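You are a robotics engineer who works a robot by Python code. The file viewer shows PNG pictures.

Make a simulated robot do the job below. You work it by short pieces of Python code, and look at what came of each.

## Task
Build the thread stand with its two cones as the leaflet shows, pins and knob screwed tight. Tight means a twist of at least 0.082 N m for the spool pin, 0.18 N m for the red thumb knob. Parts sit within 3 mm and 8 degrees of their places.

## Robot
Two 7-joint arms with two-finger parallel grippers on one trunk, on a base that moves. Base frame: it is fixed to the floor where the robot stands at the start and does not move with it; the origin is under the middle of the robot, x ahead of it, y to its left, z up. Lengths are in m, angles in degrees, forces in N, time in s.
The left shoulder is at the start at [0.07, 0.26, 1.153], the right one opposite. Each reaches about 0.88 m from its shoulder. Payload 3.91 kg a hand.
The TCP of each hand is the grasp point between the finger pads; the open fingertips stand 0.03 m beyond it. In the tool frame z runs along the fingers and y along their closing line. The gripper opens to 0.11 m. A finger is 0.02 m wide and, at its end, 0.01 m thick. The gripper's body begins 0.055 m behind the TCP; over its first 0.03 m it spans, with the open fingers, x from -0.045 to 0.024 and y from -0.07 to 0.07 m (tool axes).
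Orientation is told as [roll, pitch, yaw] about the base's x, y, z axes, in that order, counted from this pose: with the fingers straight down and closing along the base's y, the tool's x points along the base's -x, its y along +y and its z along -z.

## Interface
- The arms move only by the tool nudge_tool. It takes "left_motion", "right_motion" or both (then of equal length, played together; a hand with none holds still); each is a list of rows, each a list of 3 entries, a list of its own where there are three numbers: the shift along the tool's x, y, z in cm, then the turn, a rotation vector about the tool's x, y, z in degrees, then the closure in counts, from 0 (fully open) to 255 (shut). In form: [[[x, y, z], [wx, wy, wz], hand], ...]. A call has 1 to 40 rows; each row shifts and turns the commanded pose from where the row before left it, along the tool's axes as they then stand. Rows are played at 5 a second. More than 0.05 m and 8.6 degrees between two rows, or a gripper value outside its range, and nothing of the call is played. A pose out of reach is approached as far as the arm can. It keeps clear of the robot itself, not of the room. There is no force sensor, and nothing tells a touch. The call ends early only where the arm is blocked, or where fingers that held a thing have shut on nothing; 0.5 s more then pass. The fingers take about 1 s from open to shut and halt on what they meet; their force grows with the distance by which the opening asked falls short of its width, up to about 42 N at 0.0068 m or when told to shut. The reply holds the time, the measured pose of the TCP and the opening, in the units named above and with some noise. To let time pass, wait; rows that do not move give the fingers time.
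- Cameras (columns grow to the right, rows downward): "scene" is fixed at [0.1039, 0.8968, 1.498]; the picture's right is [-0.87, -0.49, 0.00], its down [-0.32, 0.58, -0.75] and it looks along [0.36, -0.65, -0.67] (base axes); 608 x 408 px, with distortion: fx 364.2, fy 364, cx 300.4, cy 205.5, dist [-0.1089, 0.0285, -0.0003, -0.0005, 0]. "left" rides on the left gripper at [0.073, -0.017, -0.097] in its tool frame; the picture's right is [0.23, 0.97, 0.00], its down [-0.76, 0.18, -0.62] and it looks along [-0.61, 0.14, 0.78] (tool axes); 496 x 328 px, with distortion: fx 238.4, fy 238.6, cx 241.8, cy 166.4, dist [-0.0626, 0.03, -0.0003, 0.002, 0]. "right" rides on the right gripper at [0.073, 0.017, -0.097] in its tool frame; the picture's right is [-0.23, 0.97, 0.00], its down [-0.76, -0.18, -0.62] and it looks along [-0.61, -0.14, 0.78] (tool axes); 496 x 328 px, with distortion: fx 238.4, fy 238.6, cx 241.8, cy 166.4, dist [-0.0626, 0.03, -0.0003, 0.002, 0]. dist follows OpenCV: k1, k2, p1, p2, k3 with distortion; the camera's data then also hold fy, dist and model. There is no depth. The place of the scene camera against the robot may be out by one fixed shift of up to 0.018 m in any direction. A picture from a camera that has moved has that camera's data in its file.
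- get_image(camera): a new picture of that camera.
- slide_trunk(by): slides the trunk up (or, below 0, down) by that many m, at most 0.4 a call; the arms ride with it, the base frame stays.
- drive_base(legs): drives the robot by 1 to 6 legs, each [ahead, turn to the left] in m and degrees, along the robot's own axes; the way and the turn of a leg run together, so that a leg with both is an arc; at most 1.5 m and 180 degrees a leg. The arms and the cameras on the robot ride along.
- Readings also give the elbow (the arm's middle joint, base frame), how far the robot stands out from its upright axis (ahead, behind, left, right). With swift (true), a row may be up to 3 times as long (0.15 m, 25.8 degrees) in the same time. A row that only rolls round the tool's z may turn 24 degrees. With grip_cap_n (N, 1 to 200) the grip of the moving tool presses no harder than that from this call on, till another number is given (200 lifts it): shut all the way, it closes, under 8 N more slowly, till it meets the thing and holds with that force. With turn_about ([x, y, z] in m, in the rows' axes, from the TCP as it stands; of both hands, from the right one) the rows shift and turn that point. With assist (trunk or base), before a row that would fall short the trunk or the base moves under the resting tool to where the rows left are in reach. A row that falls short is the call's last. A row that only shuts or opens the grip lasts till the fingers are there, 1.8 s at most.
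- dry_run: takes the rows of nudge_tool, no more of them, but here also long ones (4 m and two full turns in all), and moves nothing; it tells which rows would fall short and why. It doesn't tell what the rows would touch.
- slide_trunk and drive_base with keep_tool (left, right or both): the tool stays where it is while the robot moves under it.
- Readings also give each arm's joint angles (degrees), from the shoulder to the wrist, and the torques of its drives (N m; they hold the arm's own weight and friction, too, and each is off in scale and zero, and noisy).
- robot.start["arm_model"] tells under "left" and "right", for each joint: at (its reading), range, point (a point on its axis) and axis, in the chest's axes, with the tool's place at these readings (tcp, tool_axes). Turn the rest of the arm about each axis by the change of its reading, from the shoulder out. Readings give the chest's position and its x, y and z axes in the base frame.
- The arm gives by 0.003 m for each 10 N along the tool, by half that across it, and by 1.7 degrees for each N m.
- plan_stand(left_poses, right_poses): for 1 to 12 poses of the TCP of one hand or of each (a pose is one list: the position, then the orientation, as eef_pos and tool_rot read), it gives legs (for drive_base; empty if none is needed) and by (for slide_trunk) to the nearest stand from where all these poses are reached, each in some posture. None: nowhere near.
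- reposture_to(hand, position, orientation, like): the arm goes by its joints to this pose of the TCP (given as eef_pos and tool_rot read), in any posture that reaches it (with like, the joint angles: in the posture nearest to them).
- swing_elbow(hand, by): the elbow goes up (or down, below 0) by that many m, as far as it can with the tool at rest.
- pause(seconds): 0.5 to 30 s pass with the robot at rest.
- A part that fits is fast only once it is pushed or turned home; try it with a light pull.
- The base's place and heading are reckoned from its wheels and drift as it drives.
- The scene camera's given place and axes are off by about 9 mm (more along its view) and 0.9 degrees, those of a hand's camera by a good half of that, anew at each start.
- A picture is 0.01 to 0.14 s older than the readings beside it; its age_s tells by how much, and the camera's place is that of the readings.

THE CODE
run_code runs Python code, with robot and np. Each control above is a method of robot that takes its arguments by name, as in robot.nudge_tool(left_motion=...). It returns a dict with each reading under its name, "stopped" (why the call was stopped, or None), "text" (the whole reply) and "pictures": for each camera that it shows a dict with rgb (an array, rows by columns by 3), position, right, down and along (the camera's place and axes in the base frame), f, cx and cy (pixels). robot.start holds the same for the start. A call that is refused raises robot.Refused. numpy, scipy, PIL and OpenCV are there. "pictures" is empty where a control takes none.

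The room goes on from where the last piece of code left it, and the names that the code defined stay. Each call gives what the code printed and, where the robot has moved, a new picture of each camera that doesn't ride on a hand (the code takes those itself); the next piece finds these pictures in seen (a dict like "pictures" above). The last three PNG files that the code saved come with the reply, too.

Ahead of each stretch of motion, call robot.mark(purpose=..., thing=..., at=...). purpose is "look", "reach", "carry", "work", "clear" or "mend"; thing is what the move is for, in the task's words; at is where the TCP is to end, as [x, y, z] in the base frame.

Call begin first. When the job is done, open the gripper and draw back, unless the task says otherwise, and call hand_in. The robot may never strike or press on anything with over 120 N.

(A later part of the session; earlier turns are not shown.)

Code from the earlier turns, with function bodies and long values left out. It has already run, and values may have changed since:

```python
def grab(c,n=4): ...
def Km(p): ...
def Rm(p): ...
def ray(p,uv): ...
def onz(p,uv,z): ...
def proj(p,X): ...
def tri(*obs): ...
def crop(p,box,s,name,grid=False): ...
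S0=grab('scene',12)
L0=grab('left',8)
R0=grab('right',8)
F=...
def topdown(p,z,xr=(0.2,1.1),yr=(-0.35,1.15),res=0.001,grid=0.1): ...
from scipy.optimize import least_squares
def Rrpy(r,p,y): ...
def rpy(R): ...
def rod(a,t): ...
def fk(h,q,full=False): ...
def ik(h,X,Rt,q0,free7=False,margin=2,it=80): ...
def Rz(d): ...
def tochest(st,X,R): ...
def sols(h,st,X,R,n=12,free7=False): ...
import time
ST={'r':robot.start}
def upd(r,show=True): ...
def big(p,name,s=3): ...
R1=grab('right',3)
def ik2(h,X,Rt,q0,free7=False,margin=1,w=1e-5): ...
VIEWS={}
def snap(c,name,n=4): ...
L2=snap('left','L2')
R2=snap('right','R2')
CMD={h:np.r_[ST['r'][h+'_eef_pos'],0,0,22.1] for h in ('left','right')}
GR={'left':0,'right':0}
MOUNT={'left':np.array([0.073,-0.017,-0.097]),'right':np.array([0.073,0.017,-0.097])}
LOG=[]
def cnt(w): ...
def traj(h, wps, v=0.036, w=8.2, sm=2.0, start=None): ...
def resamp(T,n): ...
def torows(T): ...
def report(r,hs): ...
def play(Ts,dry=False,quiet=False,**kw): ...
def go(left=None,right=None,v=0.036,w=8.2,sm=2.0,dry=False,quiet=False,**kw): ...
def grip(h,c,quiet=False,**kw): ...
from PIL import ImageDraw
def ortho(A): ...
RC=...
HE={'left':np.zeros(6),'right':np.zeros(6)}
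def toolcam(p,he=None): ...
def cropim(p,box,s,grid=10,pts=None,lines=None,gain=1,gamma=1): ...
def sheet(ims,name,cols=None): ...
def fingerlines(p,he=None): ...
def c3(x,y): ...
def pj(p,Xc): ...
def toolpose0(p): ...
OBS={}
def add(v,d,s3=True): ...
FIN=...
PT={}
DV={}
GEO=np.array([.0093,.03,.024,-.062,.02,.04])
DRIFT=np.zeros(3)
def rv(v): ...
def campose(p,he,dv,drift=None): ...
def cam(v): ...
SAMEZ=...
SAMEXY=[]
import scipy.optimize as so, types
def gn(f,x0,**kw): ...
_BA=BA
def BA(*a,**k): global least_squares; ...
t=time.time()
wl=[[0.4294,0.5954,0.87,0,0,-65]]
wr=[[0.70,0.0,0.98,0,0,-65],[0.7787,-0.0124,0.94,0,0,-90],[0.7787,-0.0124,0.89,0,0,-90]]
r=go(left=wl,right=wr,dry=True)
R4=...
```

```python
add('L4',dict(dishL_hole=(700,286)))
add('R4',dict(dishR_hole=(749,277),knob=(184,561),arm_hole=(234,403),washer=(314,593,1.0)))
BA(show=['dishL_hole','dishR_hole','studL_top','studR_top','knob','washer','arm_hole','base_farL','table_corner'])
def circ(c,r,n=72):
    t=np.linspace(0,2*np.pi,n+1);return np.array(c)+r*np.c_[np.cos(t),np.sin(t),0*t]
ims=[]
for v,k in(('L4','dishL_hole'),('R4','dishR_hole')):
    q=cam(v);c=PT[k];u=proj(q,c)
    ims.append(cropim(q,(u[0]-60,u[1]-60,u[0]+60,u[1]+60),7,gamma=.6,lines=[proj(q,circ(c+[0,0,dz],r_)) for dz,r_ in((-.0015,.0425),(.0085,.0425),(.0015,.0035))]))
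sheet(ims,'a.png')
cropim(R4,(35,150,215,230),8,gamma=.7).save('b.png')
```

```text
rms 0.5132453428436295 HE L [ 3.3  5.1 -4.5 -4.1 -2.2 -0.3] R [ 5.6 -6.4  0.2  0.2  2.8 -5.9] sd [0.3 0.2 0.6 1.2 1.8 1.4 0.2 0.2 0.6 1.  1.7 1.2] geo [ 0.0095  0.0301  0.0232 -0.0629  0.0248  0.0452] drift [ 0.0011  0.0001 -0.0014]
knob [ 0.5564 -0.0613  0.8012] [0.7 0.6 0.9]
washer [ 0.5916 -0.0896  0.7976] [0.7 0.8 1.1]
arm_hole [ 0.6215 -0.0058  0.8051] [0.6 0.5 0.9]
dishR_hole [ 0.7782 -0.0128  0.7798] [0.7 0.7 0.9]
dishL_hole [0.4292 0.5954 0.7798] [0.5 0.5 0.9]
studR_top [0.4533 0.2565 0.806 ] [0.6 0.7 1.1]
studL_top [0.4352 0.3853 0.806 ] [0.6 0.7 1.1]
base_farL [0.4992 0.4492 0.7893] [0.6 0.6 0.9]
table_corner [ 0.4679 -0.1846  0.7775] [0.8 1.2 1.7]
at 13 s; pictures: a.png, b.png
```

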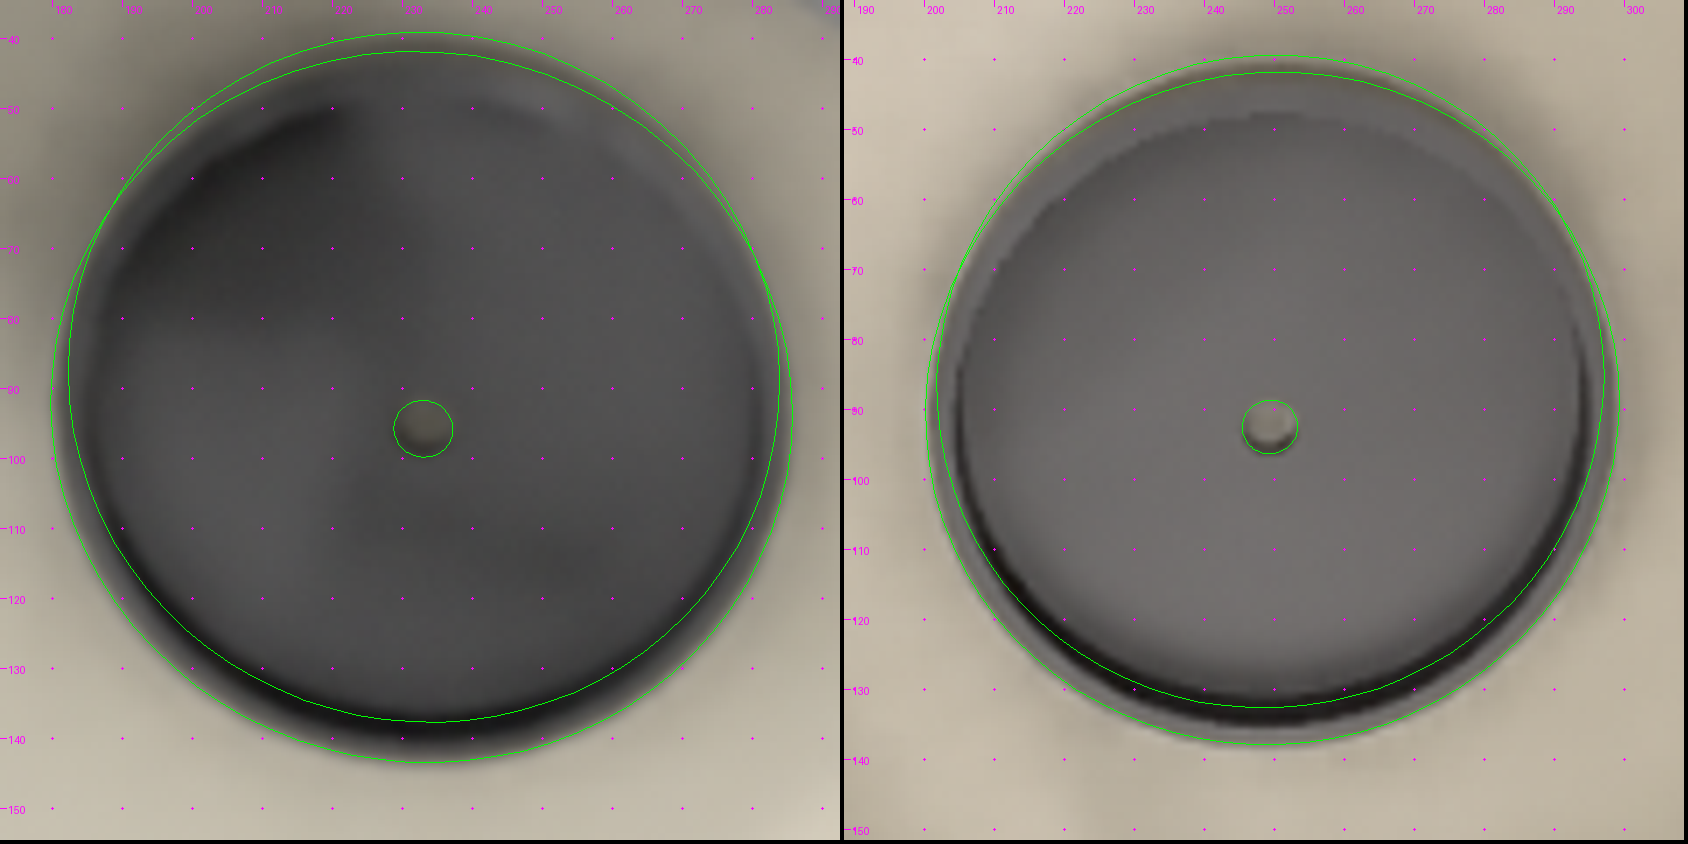

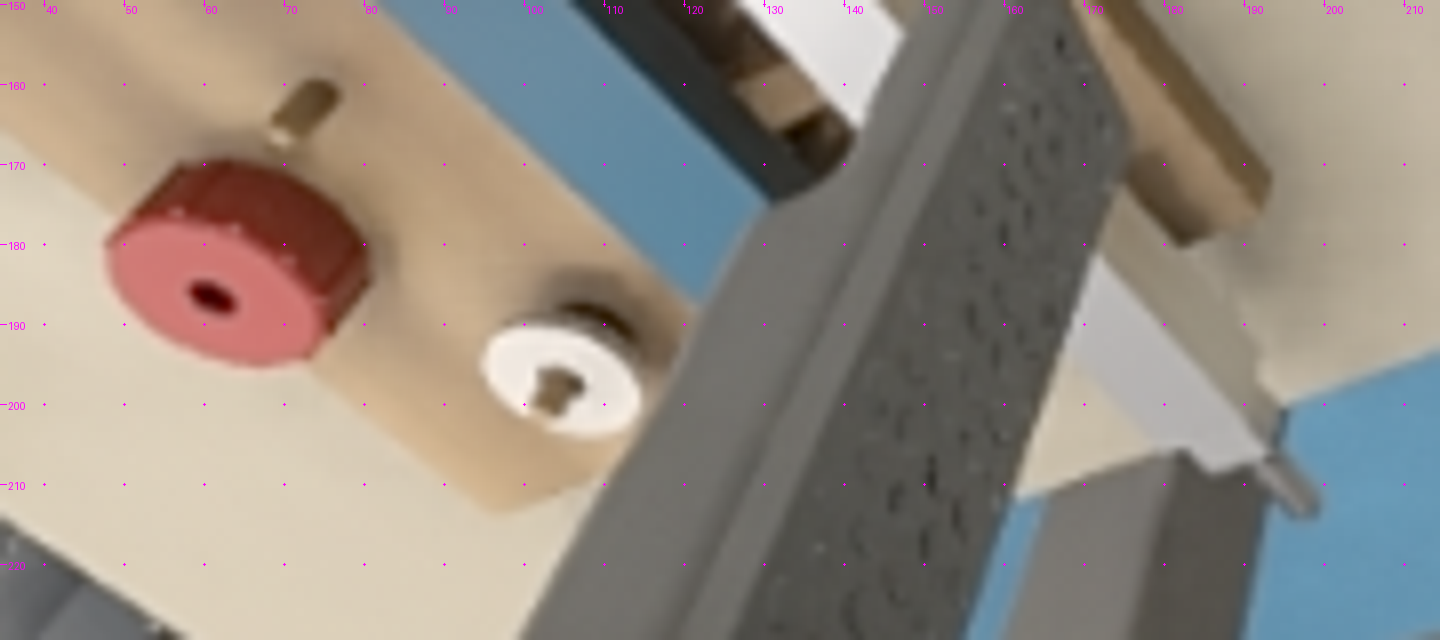

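```python
def offs(h,n=6):
    # measured minus commanded, from the last n stops
    E=[np.array(r[h+'_eef_pos'])-c[h][:3] for c,r in LOG[-n:]];return np.mean(E,0)
for v in ('L3','L4','R3','R4'):
    p=VIEWS[v];c=LOG[0 if v[1]=='3' else 1][0][p['cam']];print(v,np.round((p['tp'][0]+DV[v][:3]-c[:3])*1e3,1))
robot.mark(purpose='reach',thing='black dishes',at=[0.429,0.595,0.8105])
go(left=[[0.4286,0.5950,0.8105,0,0,-65,cnt(0.097)]],right=[[0.7780,-0.0125,0.8102,0,0,-90,cnt(0.097)]],v=0.018)
L5=snap('left','L5');R5=snap('right','R5')
play({h:np.array([np.r_[CMD[h],GR[h]],np.r_[CMD[h],255]]) for h in CMD},grip_cap_n=20)
L6=snap('left','L6');R6=snap('right','R6')
sheet([cropim(p,(120,40,380,230),3,gamma=.6,grid=20) for p in (L5,R5,L6,R6)],'a.png',2)
```

```text
L3 [0.4 0.5 0.1]
L4 [0.4 0.9 0. ]
R3 [ 0.  -0.4 -0. ]
R4 [ 0.2 -0.8 -0.3]
t 14.3 stopped None
left cmd [  0.4286   0.595    0.8105   0.       0.     -65.    ] err mm [-0.6  0.2  0.7] deg [0.1 0.4 0.1] w 0.0973 
   q [100.2, 34.6, -124.7, 114.6, -60.5, -3.6, 79.5] tau [24.76, -1.13, 7.59, 1.29, -0.06, -0.12, 0.05] chest z 1.1551
right cmd [  0.778   -0.0125   0.8102   0.       0.     -90.    ] err mm [ 0.9 -0.7 -0. ] deg [-0.   0.2  0.1] w 0.0971 
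   q [99.0, 44.9, -126.0, 82.6, -61.3, 10.2, -119.7] tau [22.88, -1.17, 8.12, -1.83, 0.32, -0.14, -0.01] chest z 1.1551
t 16.4 stopped None
left cmd [  0.4286   0.595    0.8105   0.       0.     -65.    ] err mm [-1.1 -0.6  0.4] deg [0.1 0.3 0.1] w 0.0831 
   q [100.2, 34.6, -124.6, 114.5, -60.6, -3.5, 79.4] tau [23.95, -1.27, 7.43, 0.98, -0.14, -0.08, 0.06] chest z 1.1551
right cmd [  0.778   -0.0125   0.8102   0.       0.     -90.    ] err mm [ 0.8 -0.6 -0.3] deg [-0.   0.2  0.1] w 0.0807 
   q [99.0, 44.8, -126.0, 82.6, -61.3, 10.2, -119.6] tau [22.9, -1.91, 7.93, -1.99, 0.23, -0.13, 0.01] chest z 1.1551
at 16 s; pictures: scene, a.png
```

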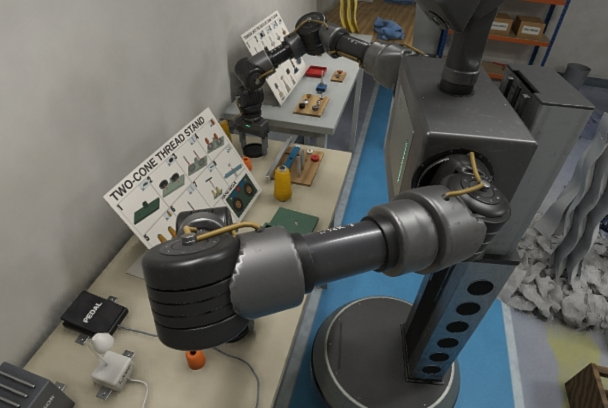

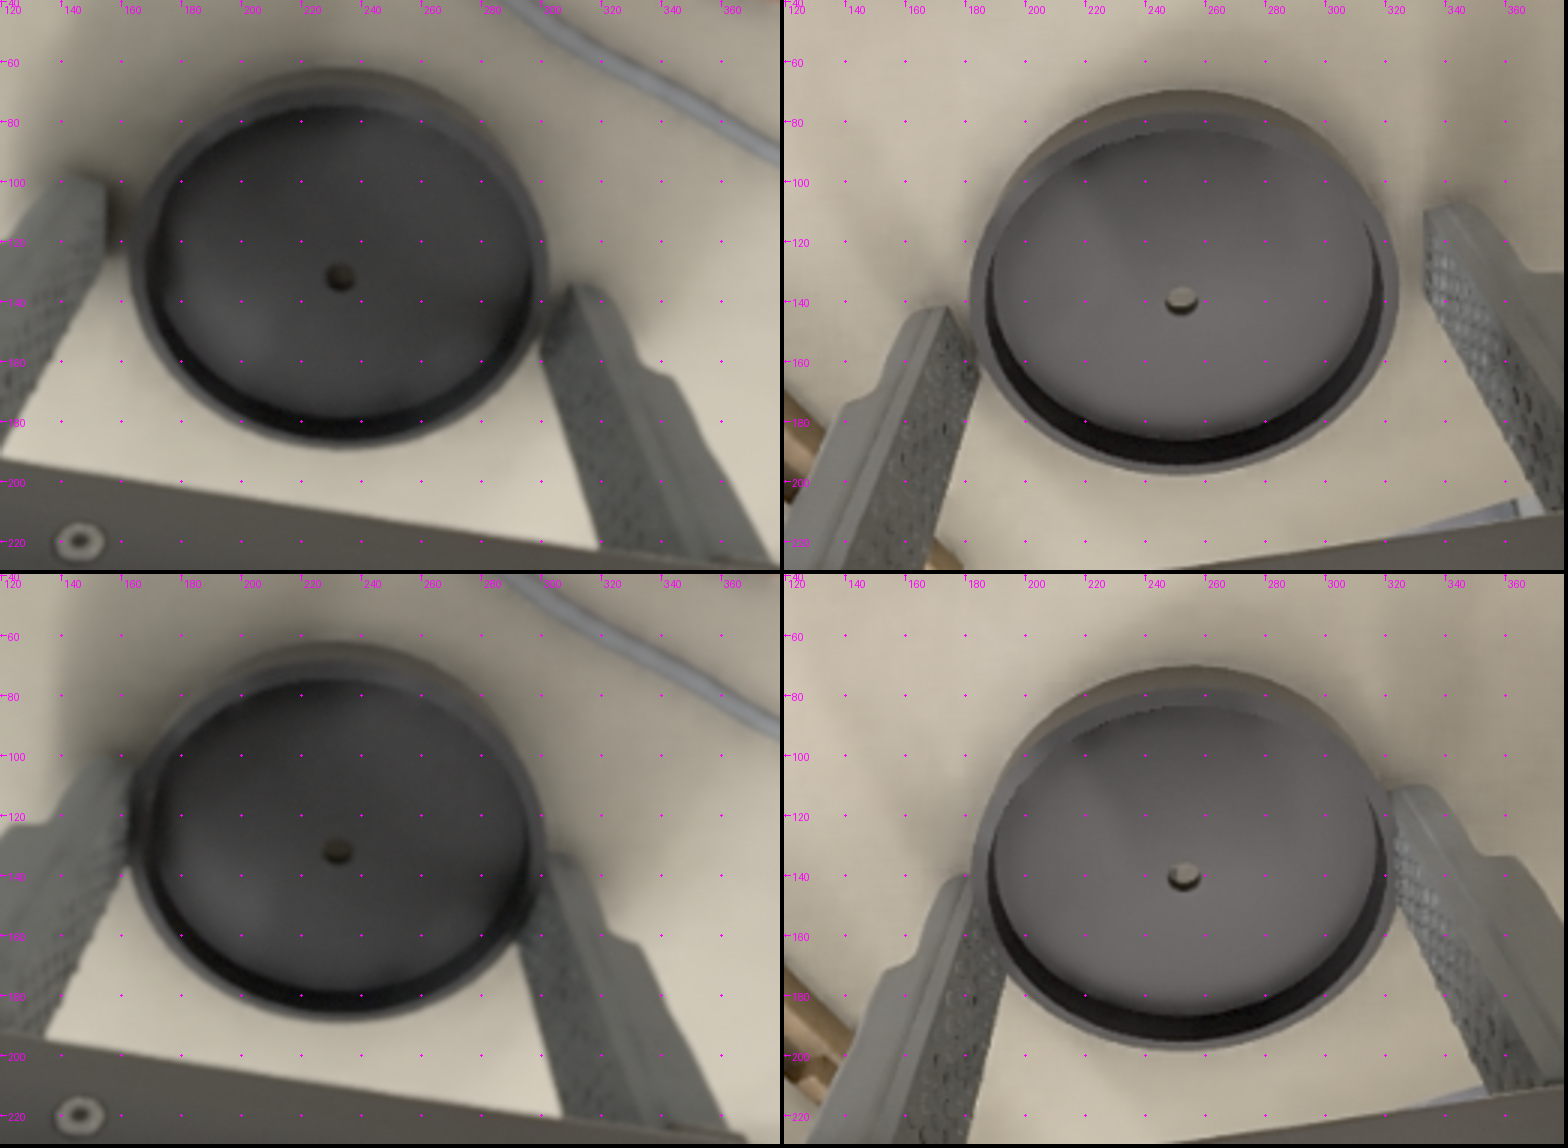

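```python
add('L5',dict(dishL_hole=(232.8,131.7)),False);add('R5',dict(dishR_hole=(252,139.7)),False)
robot.mark(purpose='carry',thing='black dishes',at=[0.435,0.385,0.822])
wl=[[0.4286,0.595,0.86,0,0,-60],[0.455,0.445,0.872,0,0,-10]]
wr=[[0.772,-0.0125,0.93,0,0,-88],[0.62,0.08,0.96,0,0,-40],[0.495,0.195,0.95,0,0,0]]
r=go(left=wl,right=wr,dry=True)
if 'every row' in r['text']:
    go(left=wl,right=wr)
    L7=snap('left','L7');R7=snap('right','R7')
    big(L7,'a.png');big(R7,'b.png')
def zoomfeat(vs,ks,name,half=14,s=10,cols=5,gamma=.8):
    ims=[]
    for v in vs:
        q=cam(v)
        for k in ks:
            if (PT[k]-q['position'])@q['along']<0.02: continue
            u=proj(q,PT[k])
            if 0<u[0]<q['rgb'].shape[1] and 0<u[1]<(250 if q['cam']!='scene' else 408):
                im=cropim(q,(u[0]-half,u[1]-half,u[0]+half,u[1]+half),s,grid=5,pts=[u],gamma=gamma);ImageDraw.Draw(im).text((30,im.height-12),'%s %s %.1f,%.1f'%(v,k,*u),fill=(255,255,0));ims.append(im)
    sheet(ims,name,cols)
zoomfeat(['L7','R7','R2'],['studL_top','studR_top','socket','base_farL','base_farR'],'c.png')
```

```text
17 rows: every row is in reach
t 19.3 stopped stopped in row 11 (left hand): the held thing left the tool; the commanded pose is now the measured one
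left cmd [  0.455   0.445   0.872   0.      0.    -10.   ] err mm [-10.   62.6  -5.3] deg [  0.    0.  -20.6] w 0.0572 
   q [104.5, 24.1, -116.4, 120.6, -66.1, 1.4, 130.9] tau [23.88, -1.2, 7.79, -0.17, -0.01, -0.03, 0.01] chest z 1.152
right cmd [0.495 0.195 0.95  0.    0.    0.   ] err mm [ 127.7 -116.2    6.1] deg [ -0.1  -0.2 -40.7] w 0.0807 
   q [119.1, 41.9, -117.7, 124.5, -72.1, 13.3, -127.7] tau [19.2, -2.95, 8.26, -2.37, 0.32, -0.1, 0.04] chest z 1.152
t: 19.3
left_eef_pos: [0.445, 0.5076, 0.8667]
left_tool_rot: [0.0, 0.0, -30.6]
left_gripper_width: 0.0572
left_joint angles: [104.5, 24.1, -116.4, 120.6, -66.1, 1.4, 130.9]
left_joint torques: [23.88, -1.2, 7.79, -0.17, -0.01, -0.03, 0.01]
left_elbow: [0.3432, 0.6952, 1.228]
right_eef_pos: [0.6227, 0.0788, 0.9561]
right_tool_rot: [0.0, -0.2, -40.7]
right_gripper_width: 0.0807
right_joint angles: [119.1, 41.9, -117.7, 124.5, -72.1, 13.3, -127.7]
right_joint torques: [19.2, -2.95, 8.26, -2.37, 0.32, -0.1, 0.04]
right_elbow: [0.6042, -0.1493, 1.2872]
left joints allow a turn about the tool's z of: [300.0, -40.0]
right joints allow a turn about the tool's z of: [300.0, -40.0]
trunk travel left (down, up): [-0.663, 0.277]
robot x, y, heading: [0.1018, 0.181, 22.2]
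stands out: [0.504, 0.284, 0.462, 0.57]
chest position: [0.102, 0.1778, 1.152]
chest axes: [[0.9262, 0.377, -0.0002], [-0.377, 0.9262, 0.0001], [0.0002, 0.0, 1.0]]
stopped in row 11 (left hand): the held thing left the tool; the commanded pose is now the measured one
Traceback (most recent call last):
  File "code20", line 8, in <module>
    go(left=wl,right=wr)
    ~~^^^^^^^^^^^^^^^^^^
  File "code12", line 49, in go
    return play(Ts,dry,quiet,**kw)
  File "code12", line 44, in play
    report(r,Ts);raise RuntimeError('stopped: '+str(r['stopped']))
                 ^^^^^^^^^^^^^^^^^^^^^^^^^^^^^^^^^^^^^^^^^^^^^^^^^
RuntimeError: stopped: stopped in row 11 (left hand): the held thing left the tool; the commanded pose is now the measured one
at 20 s; pictures: scene
```

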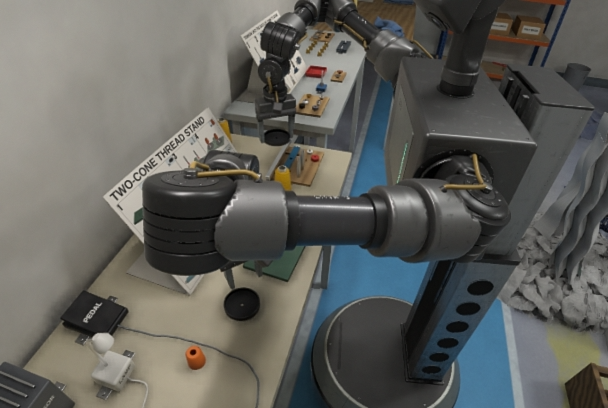

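```python
L7=snap('left','L7');R7=snap('right','R7')
big(L7,'a.png');big(R7,'b.png')
sheet([cropim(p,(150,50,350,210),4,gamma=.6,grid=20) for p in (L6,R6,L5,R7)],'c.png',2)
```

```text
at 22 s; pictures: a.png, b.png, c.png
```

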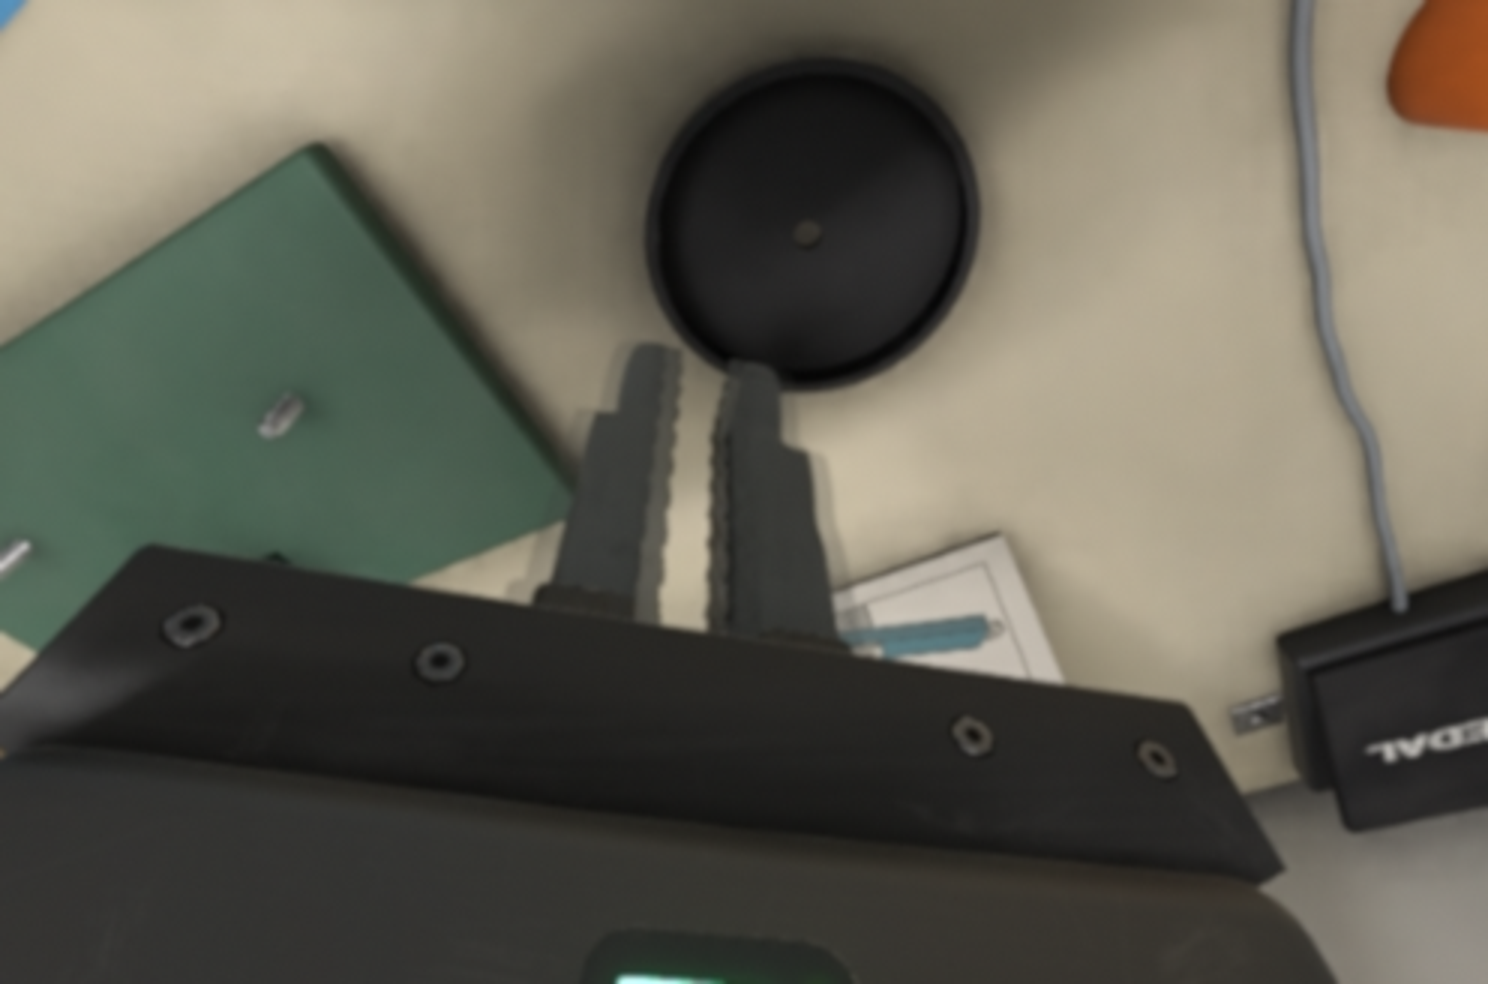

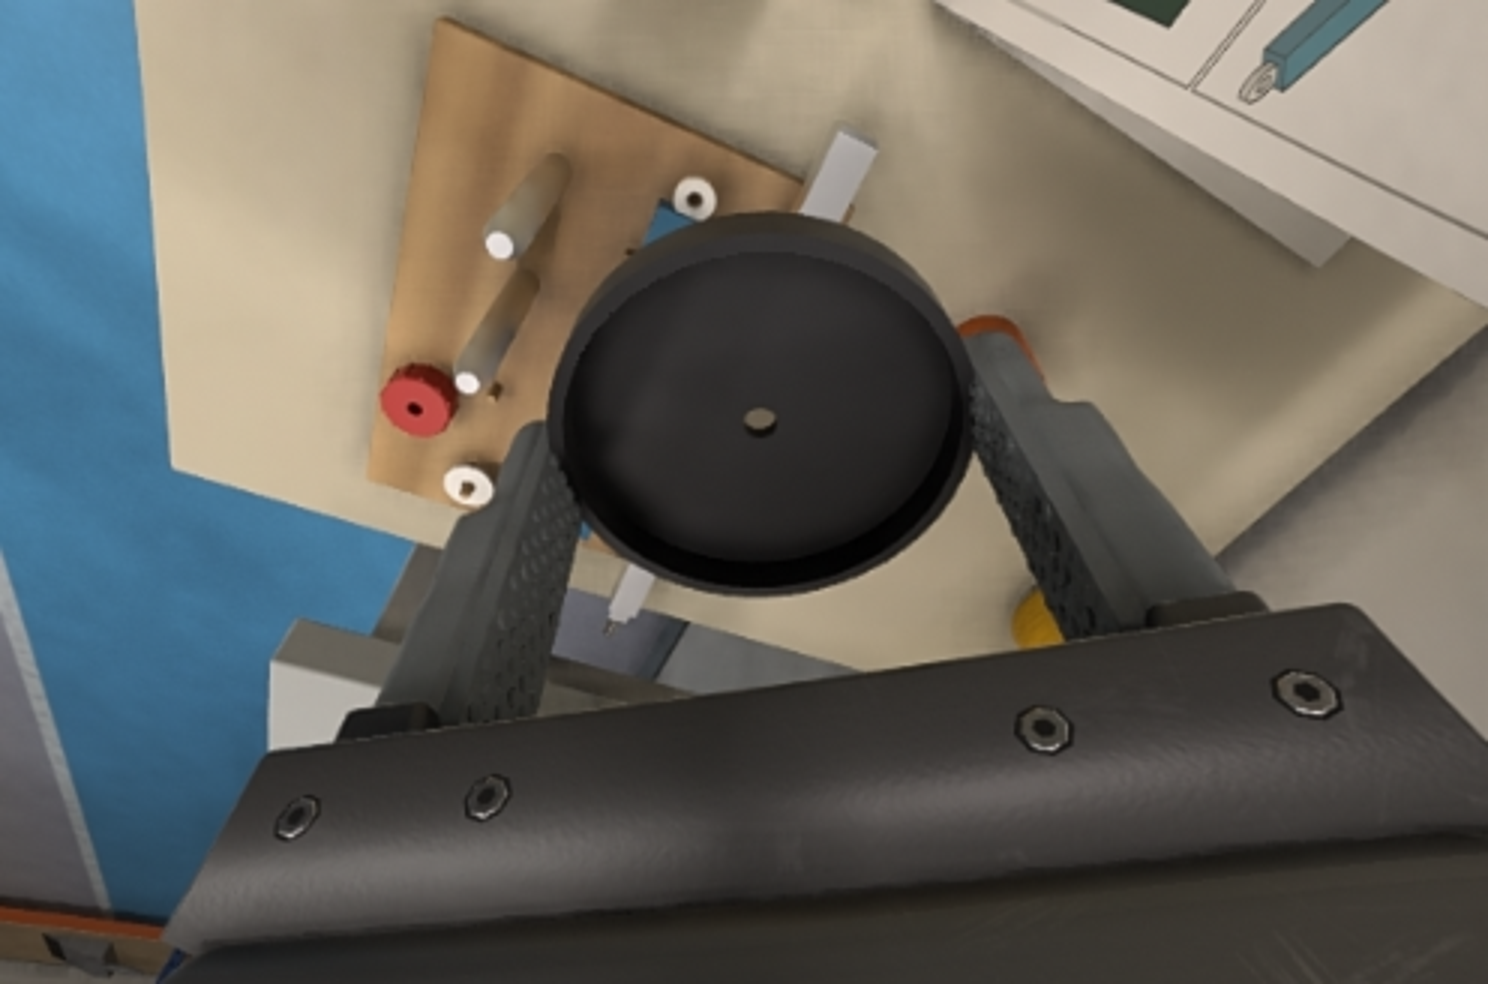

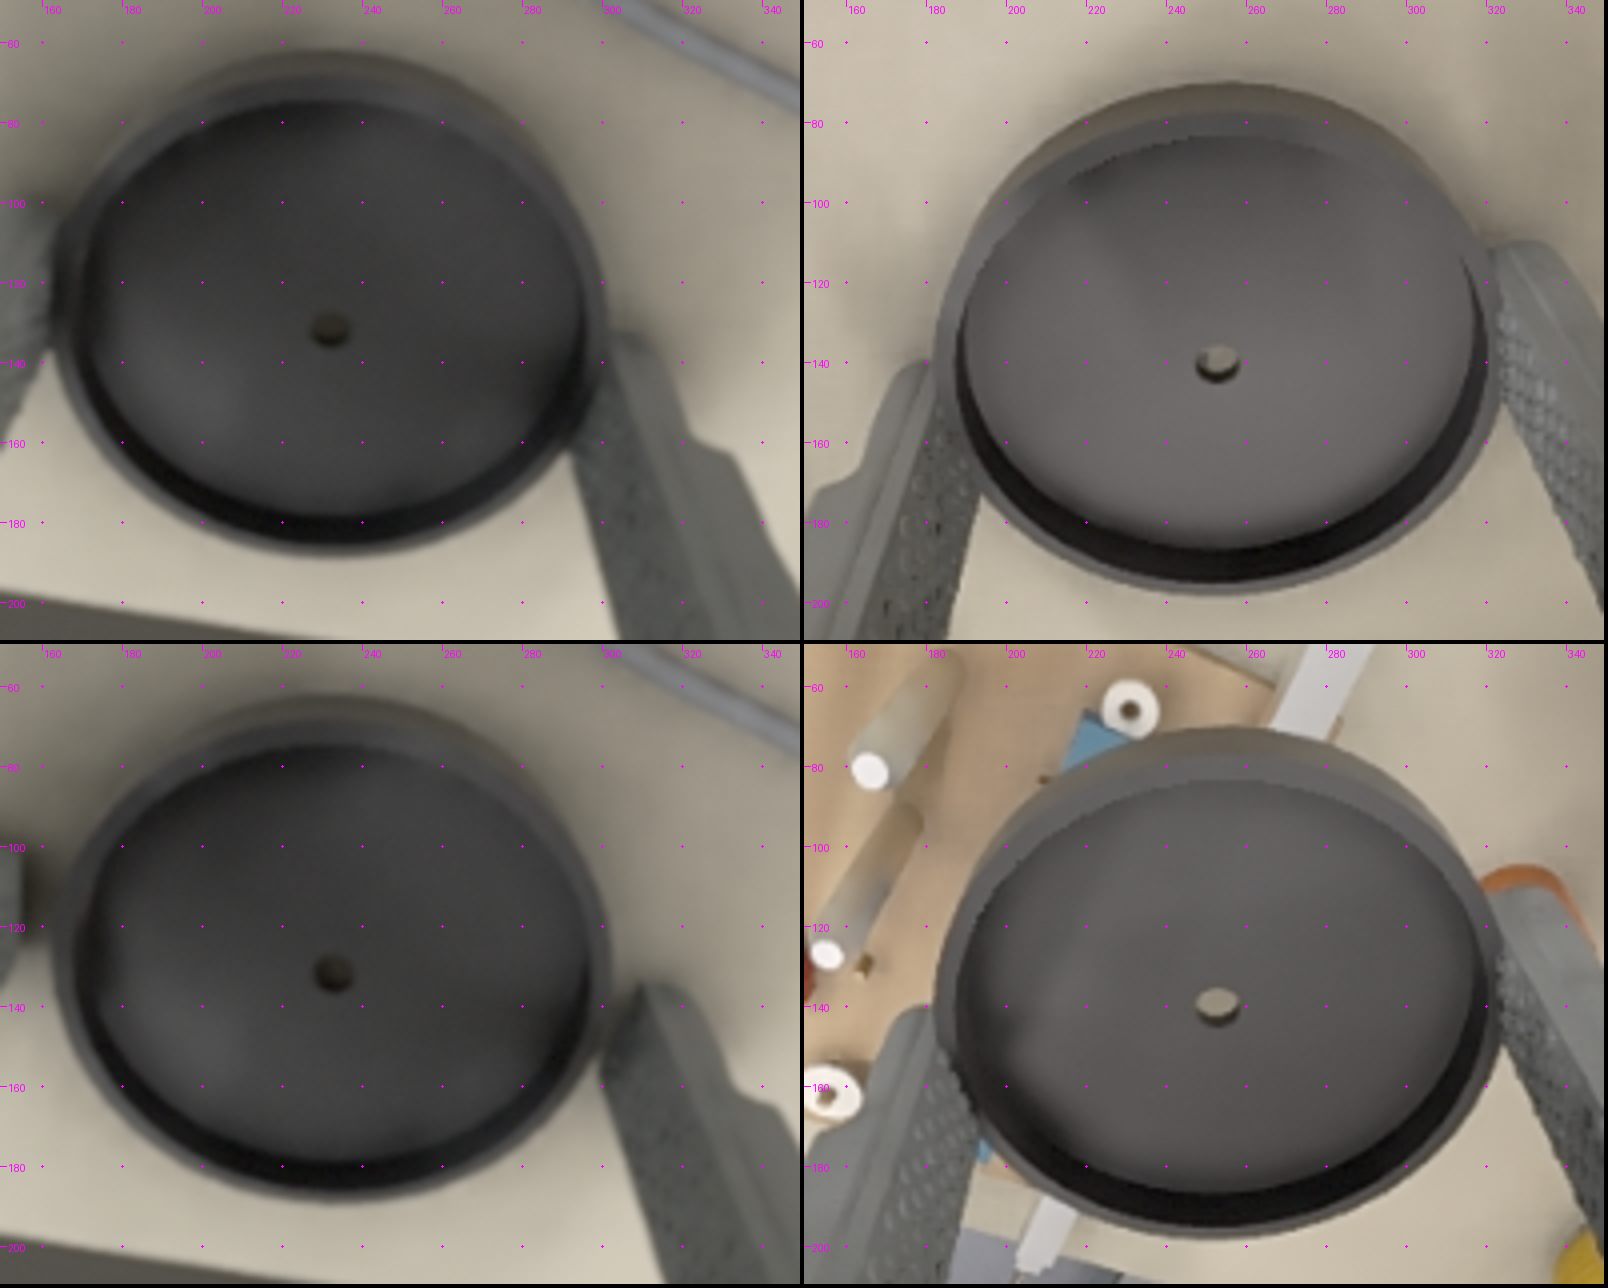

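```python
from scipy.ndimage import map_coordinates, gaussian_filter1d
def sync(h):
    r=ST['r'];ro=np.array(r[h+'_tool_rot'],float);ro[2]+=360*np.round((CMD[h][5]-ro[2])/360);CMD[h]=np.r_[r[h+'_eef_pos'],ro]
sync('left');sync('right');LOG.pop()
add('R7',dict(pinA_top=(499,244),pinB_top=(467,382),knob=(415,408),washer=(468,485),eyeL=(694,199),table_corner=(173,467),board_nr=(368,480)))
add('L7',dict(studL_top=(270,427),leaf_BL=(1001,532),base_nearL=(312,147)))
BA(show=['dishL_hole','dishR_hole','studL_top','studR_top','base_farL','table_corner','board_nr','lampscrew'])
def edgepts(q,uv,nrm,half=3,pol=0,chan=None):
    g=q['rgbf'].mean(2) if chan is None else q['rgbf']@np.array(chan,float)
    s=np.arange(-half-1,half+1.01,.1);P_=uv[:,None,:]+s[None,:,None]*nrm[:,None,:]
    pr=map_coordinates(g,[P_[...,1],P_[...,0]],order=3,mode='nearest');d=gaussian_filter1d(pr,5,axis=1,order=1)*10
    d=np.abs(d) if pol==0 else d*pol;d[:,:10]=0;d[:,-10:]=0
    i=d.argmax(1);return uv+s[i][:,None]*nrm,d.max(1)*((i>10)&(i<len(s)-11))
def circedge(q,c,r,a0=0,a1=360,n=60,half=3,pol=0,chan=None,minc=1.0):
    t=np.radians(np.linspace(a0,a1,n,endpoint=False));e=np.c_[np.cos(t),np.sin(t),0*t];c=np.array(c)
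    uv=proj(q,c+r*e);tg=proj(q,c+r*np.c_[np.cos(t+.01),np.sin(t+.01),0*t])-uv;nr=np.c_[tg[:,1],-tg[:,0]];nr/=np.linalg.norm(nr,axis=1,keepdims=True)
    nr*=np.sign(np.sum(nr*(uv-proj(q,c)),1))[:,None]
    p_,m=edgepts(q,uv,nr,half,pol,chan);return p_[m>minc]
def fitc(q,pts,c,r,free='r'):
    def f(x):
        z,rr=(c[2],x[2]) if free=='r' else (x[2],r) if free=='z' else (c[2],r)
        return np.r_[(np.linalg.norm(onz(q,pts,z)[:,:2]-x[:2],axis=1)-rr)*1e3,1e-6*x[2]]
    s=so.least_squares(f,[c[0],c[1],r if free=='r' else c[2]],loss='cauchy',f_scale=.2,x_scale=1e-3);return s.x,np.median(np.abs(s.fun))
ims=[]
for p in (L5,L6,R5,R6,R7):
    q=toolcam(p);c=np.array([0,0,.022]);c2=np.array([0,0,.032])
    for it in range(2):
        top=circedge(q,c,.042,110,250,pol=1,half=4);bot=circedge(q,c2,.042,-50,50,pol=1,half=4);flo=circedge(q,c2-[0,0,.003],.0395,125,235,pol=-1,half=3)
        x,e=fitc(q,top,c,.042,'z');c=x
        zb=so.least_squares(lambda z:np.linalg.norm(onz(q,bot,z[0])[:,:2]-c[:2],axis=1)-.042,[.03],loss='cauchy',f_scale=2e-4).x[0];c2=np.r_[c[:2],zb]
    print(p['cam'],c,e,zb)
    ims.append(cropim(p,(150,50,350,210),3,gamma=.6,grid=0,lines=[proj(q,circ(c,.042)),proj(q,circ(c2,.042)),proj(q,circ(c2-[0,0,.003],.0033))]+fingerlines(p)))
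sheet(ims,'a.png',3)
print(onz(cam('L7'),c3(807,234),PT['dishL_hole'][2]))
```

```text
rms 0.5139461562205963 HE L [ 3.3  5.1 -4.5 -4.2 -2.  -0.4] R [ 5.6 -6.4  0.2  0.4  2.9 -5.8] sd [0.2 0.2 0.5 1.1 1.7 1.4 0.2 0.2 0.5 1.  1.5 1.1] geo [ 0.0095  0.0301  0.0231 -0.0629  0.0248  0.0452] drift [ 0.0011 -0.     -0.0012]
dishR_hole [ 0.7782 -0.0128  0.7798] [0.5 0.6 0.8]
dishL_hole [0.429  0.5953 0.7798] [0.4 0.4 0.8]
studR_top [0.4532 0.2565 0.8057] [0.6 0.7 0.9]
studL_top [0.4351 0.3854 0.8058] [0.5 0.6 0.9]
base_farL [0.4991 0.4492 0.789 ] [0.5 0.6 0.9]
board_nr [ 0.5517 -0.1245  0.7847] [0.7 1.  1.4]
table_corner [ 0.4684 -0.1854  0.776 ] [0.7 1.1 1.4]
lampscrew [0.5719 0.7626 0.7818] [1.  1.  1.8]
left [-0.0003  0.0008  0.0207] 0.06635115001116243 0.0324978521789701
left [-0.0004  0.0002  0.0211] 0.0021845356607125277 0.03267180118243212
right [-0.0003 -0.0007  0.0205] 0.06213059335568455 0.032733142620307056
right [-0.0005 -0.0003  0.02  ] 0.06255610430337677 0.03195843615102916
right [-0.0004 -0.0003  0.0199] 0.019299103431125175 0.03159254402590176
[0.4387 0.5382 0.7798]
at 22 s; pictures: a.png
```

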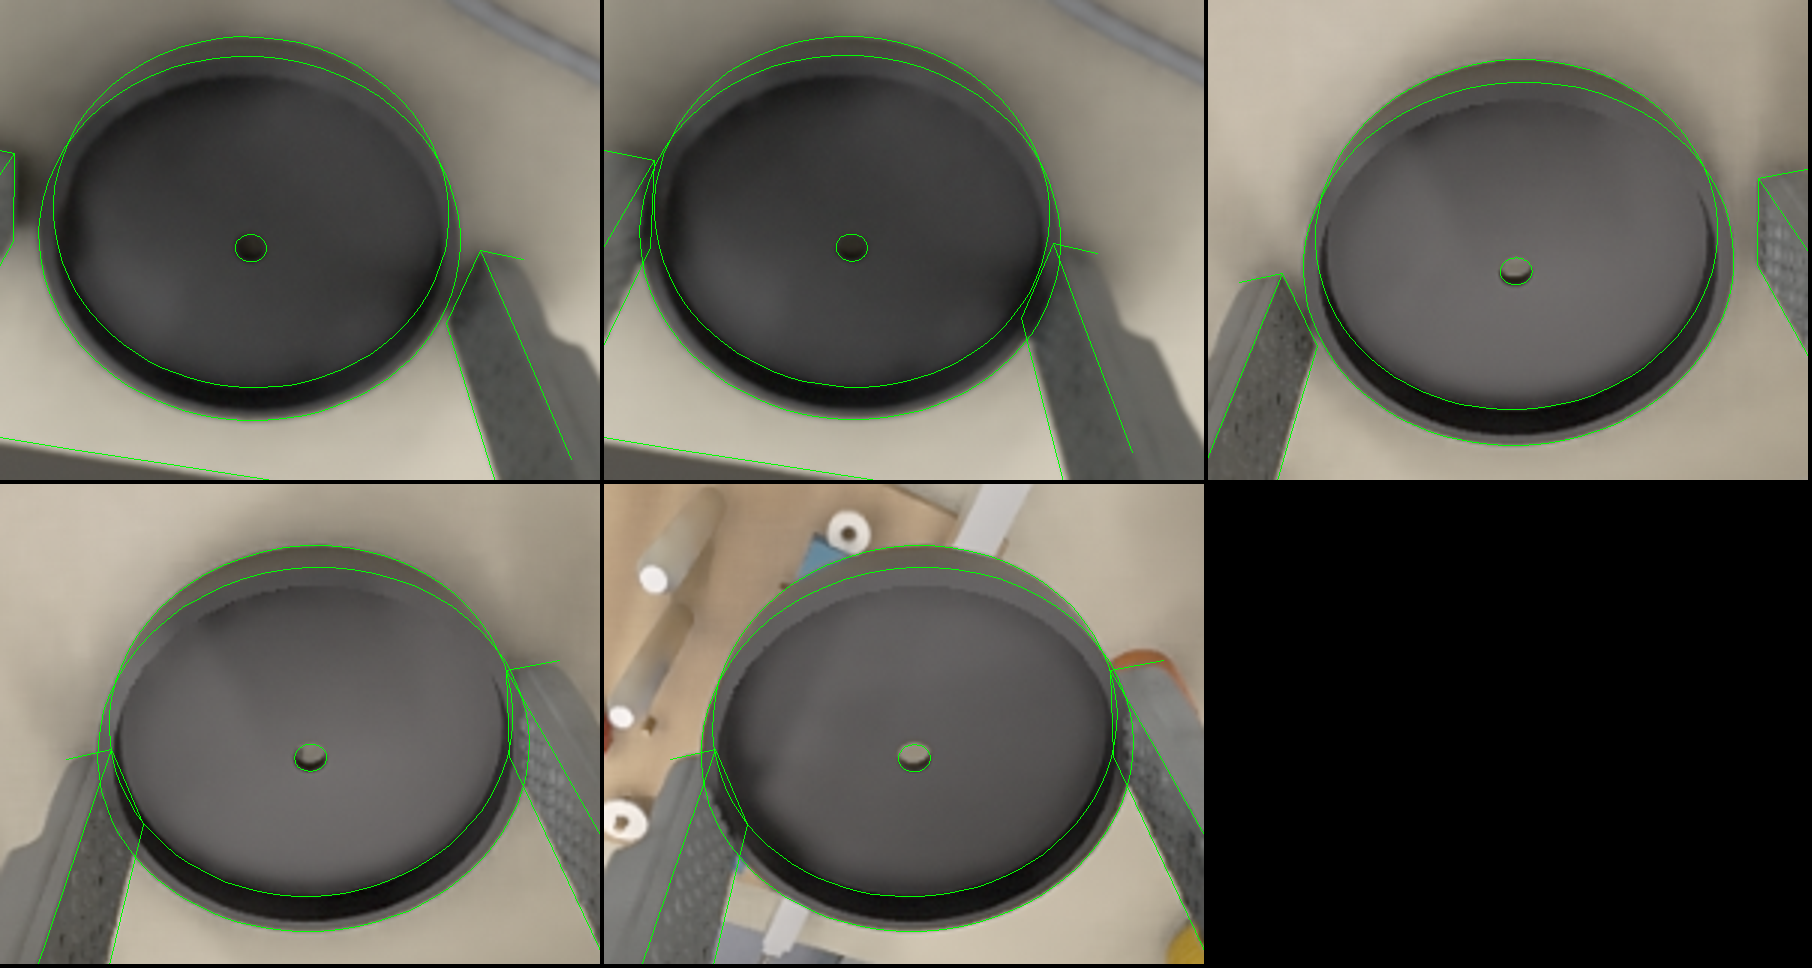

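```python
q=cam('L7');c=np.array([0.4387,0.5382,0.790])
for it in range(2):
    x,e=fitc(q,circedge(q,c,.042,-120,60,pol=1,half=4),c,.042,'r');c[:2]=x[:2]
print(x,e)
tp=L7['tp'][0]+DV['L7'][:3];print('true-cmd guess',tp-CMD['left'][:3])
robot.mark(purpose='mend',thing='black dish',at=[c[0],c[1],0.809])
GR['left']=200
go(left=[[c[0],c[1],0.85,0,0,-10,cnt(0.1),0.007],[c[0],c[1],0.835,0,0,-10,None,0.008],[c[0],c[1],0.8115,0,0,-10,None,0.012]],grip_cap_n=200)
def dishfit(p):
    q=toolcam(p);c=np.array([0,0,.022])
    for it in range(3):
        c,e=fitc(q,circedge(q,c,.042,110,250,pol=1,half=5-it),c,.042,'z')
    bot=circedge(q,c+[0,0,.012],.042,-50,50,pol=1,half=4)
    zb=so.least_squares(lambda z:np.linalg.norm(onz(q,bot,z[0])[:,:2]-c[:2],axis=1)-.042,[.03],loss='cauchy',f_scale=2e-4).x[0]
    print('dish rim in tool',c,round(e,2),'bottom',round(zb,4));return c
L8=snap('left','L8');dishfit(L8);big(L8,'a.png',2)
```

```text
[0.4385 0.5383 0.0418] 0.054191750782688064
true-cmd guess [-0.0002 -0.0003  0.0003]
t 24.4 stopped None
left cmd [  0.4385   0.5383   0.8115   0.       0.     -10.    ] err mm [-0.2  0.1  0. ] deg [ 0.2  0.1 -0.2] w 0.0996 
   q [97.1, 27.8, -119.2, 116.3, -64.2, -5.5, 143.4] tau [25.05, -0.68, 7.86, 1.6, -0.06, -0.14, 0.07] chest z 1.1555
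dish rim in tool [-0.0002  0.0006  0.0221] 0.07 bottom 0.0337
at 24 s; pictures: scene, a.png
```

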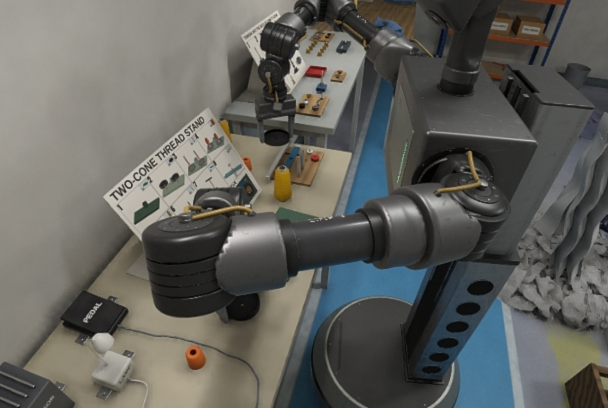

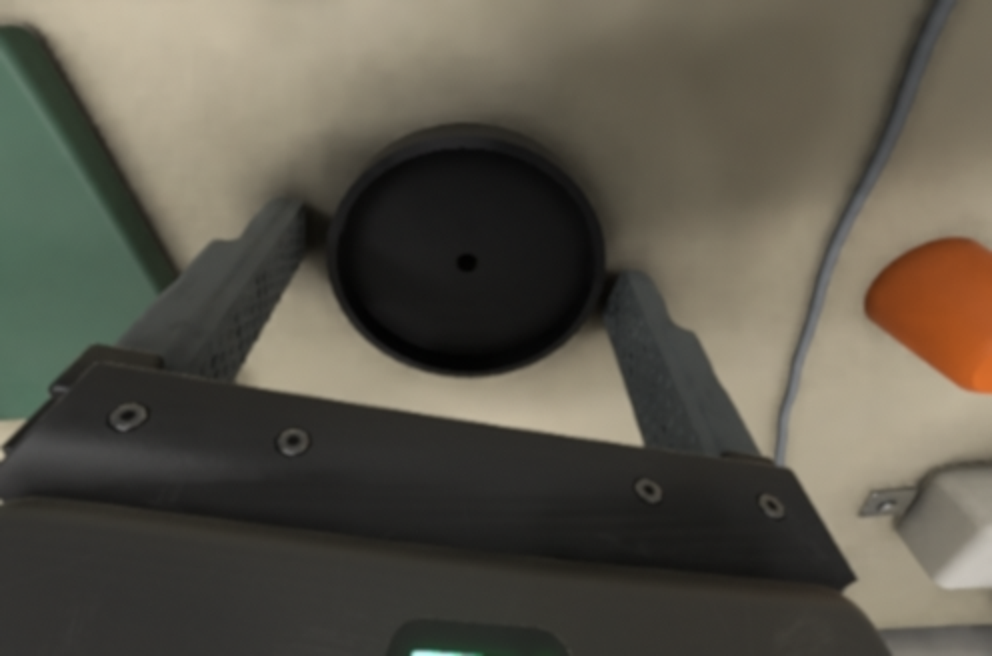

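```python
def rel(h,dx=0,dy=0,dz=0,dyaw=0,g=None,v=None):
    w=list(CMD[h]+[dx,dy,dz,0,0,dyaw])+[g]
    return w+[v] if v else w
go(left=[rel('left',0.0002,0.0005,-0.003,g=cnt(0.092))],sm=1,quiet=True)
grip('left',255)
L9=snap('left','L9',2);dishfit(L9)
go(left=[rel('left',0,0,0.006)],v=0.006)
L10=snap('left','L10',2);dishfit(L10)
sheet([cropim(p,(120,40,380,230),3,gamma=.5,grid=20) for p in (L9,L10)],'a.png',2)
```

```text
t 26.0 stopped None
left cmd [  0.4387   0.5388   0.8085   0.       0.     -10.    ] err mm [ 0.9 -0.2  2. ] deg [ 0.1 -0.  -0.1] w 0.0803 
   q [96.8, 27.9, -119.2, 116.1, -64.0, -5.7, 143.1] tau [23.22, -0.79, 7.16, 1.22, 0.11, -0.17, 0.05] chest z 1.1555
dish rim in tool [0.     0.0001 0.0196] 0.09 bottom 0.0294
t 26.9 stopped None
left cmd [  0.4387   0.5388   0.8145   0.       0.     -10.    ] err mm [-0.4  0.7  0. ] deg [ 0.1 -0.  -0.2] w 0.0803 
   q [97.3, 28.1, -118.9, 116.5, -64.3, -5.3, 143.3] tau [25.2, -0.26, 8.24, 1.63, -0.23, -0.03, 0.08] chest z 1.1555
dish rim in tool [-0.0001  0.0001  0.0197] 0.08 bottom 0.0298
at 27 s; pictures: scene, a.png
```

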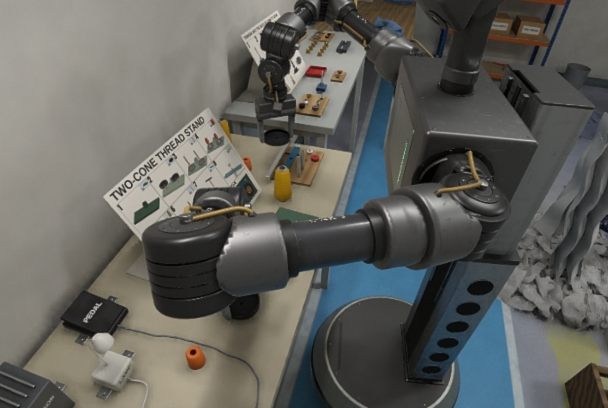

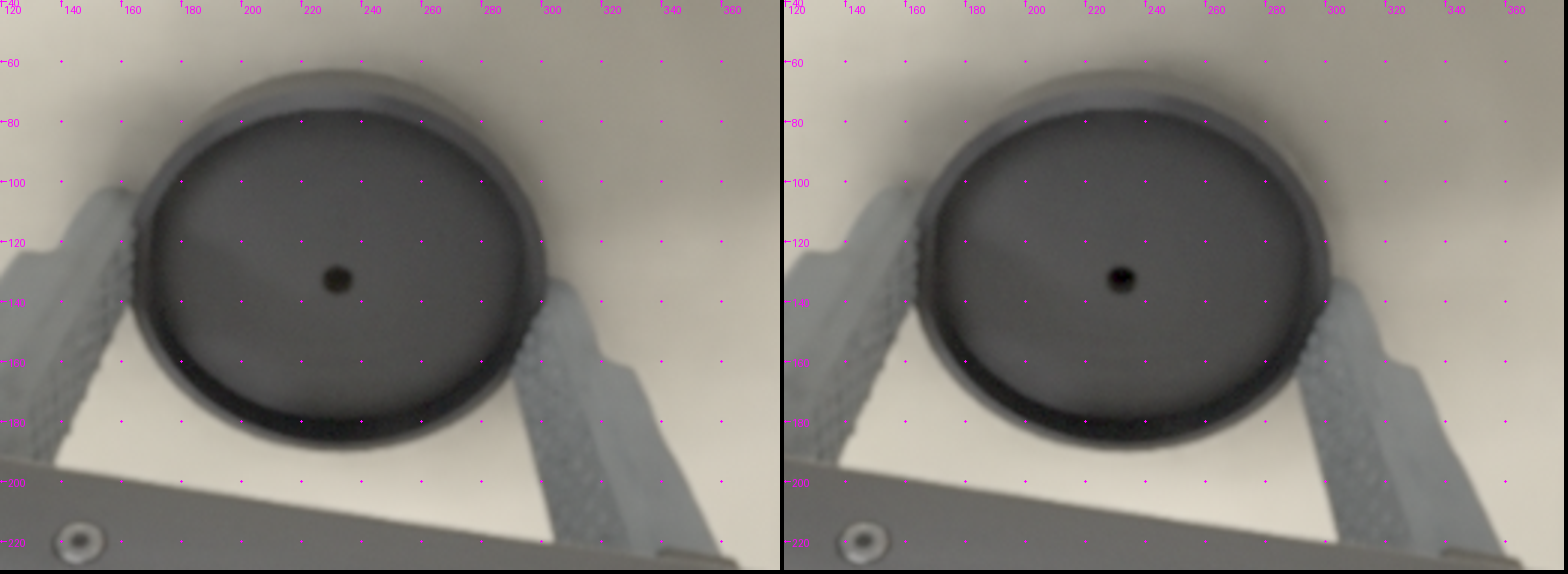

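```python
def zoomfeat(vs,ks,name,half=14,s=10,cols=5,gamma=.8):
    ims=[]
    for v in vs:
        q=cam(v)
        for k in ks:
            if (PT[k]-q['position'])@q['along']<0.02: continue
            u=proj(q,PT[k])
            if 0<u[0]<q['rgb'].shape[1] and 0<u[1]<(250 if q['cam']!='scene' else 408):
                im=cropim(q,(u[0]-half,u[1]-half,u[0]+half,u[1]+half),s,grid=5,pts=[u],gamma=gamma);ImageDraw.Draw(im).text((30,im.height-12),'%s %s %.1f,%.1f'%(v,k,*u),fill=(255,255,0));ims.append(im)
    sheet(ims,name,min(cols,len(ims)))
robot.mark(purpose='carry',thing='black dishes',at=[0.435,0.385,0.821])
wl=[[0.44,0.53,0.848,0,0,-10,None,0.012],[0.452,0.445,0.853,0,0,-10,None,0.018]]
wr=[[0.495,0.19,0.95,0,0,0]]
r=go(left=wl,right=wr,dry=True)
if 'every row' in r['text']:
    go(left=wl,right=wr,v=0.025)
    L11=snap('left','L11');R11=snap('right','R11')
    dishfit(L11);dishfit(R11)
    sheet([cropim(p,(0,0,496,250),3,grid=0) for p in (L11,R11)],'a.png',1)
    zoomfeat(['L7','L11','R11','R2'],['studL_top','studR_top','socket','base_farL','base_farR','base_nearL'],'c.png')
```

```text
10 rows: every row is in reach
t 29.3 stopped None
left cmd [  0.452   0.445   0.853   0.      0.    -10.   ] err mm [-0.7  0.5  1. ] deg [ 0.1 -0.  -0.1] w 0.0803 
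   q [100.9, 15.0, -113.3, 119.3, -67.2, -0.6, 159.7] tau [24.27, 0.24, 7.83, 0.89, 0.02, -0.14, 0.05] chest z 1.1531
right cmd [ 0.495  0.19   0.95   0.     0.    -0.   ] err mm [-0.8  1.   1.9] deg [-0.1 -0.1 -0.2] w 0.0807 
   q [115.9, 18.6, -108.0, 136.6, -66.1, 10.3, -131.5] tau [19.09, 1.26, 7.55, -2.02, 0.32, -0.02, -0.03] chest z 1.1531
dish rim in tool [0.     0.     0.0197] 0.05 bottom 0.0295
dish rim in tool [ 0.0002 -0.0025  0.0214] 0.35 bottom 0.0299
at 29 s; pictures: scene, a.png, c.png
```

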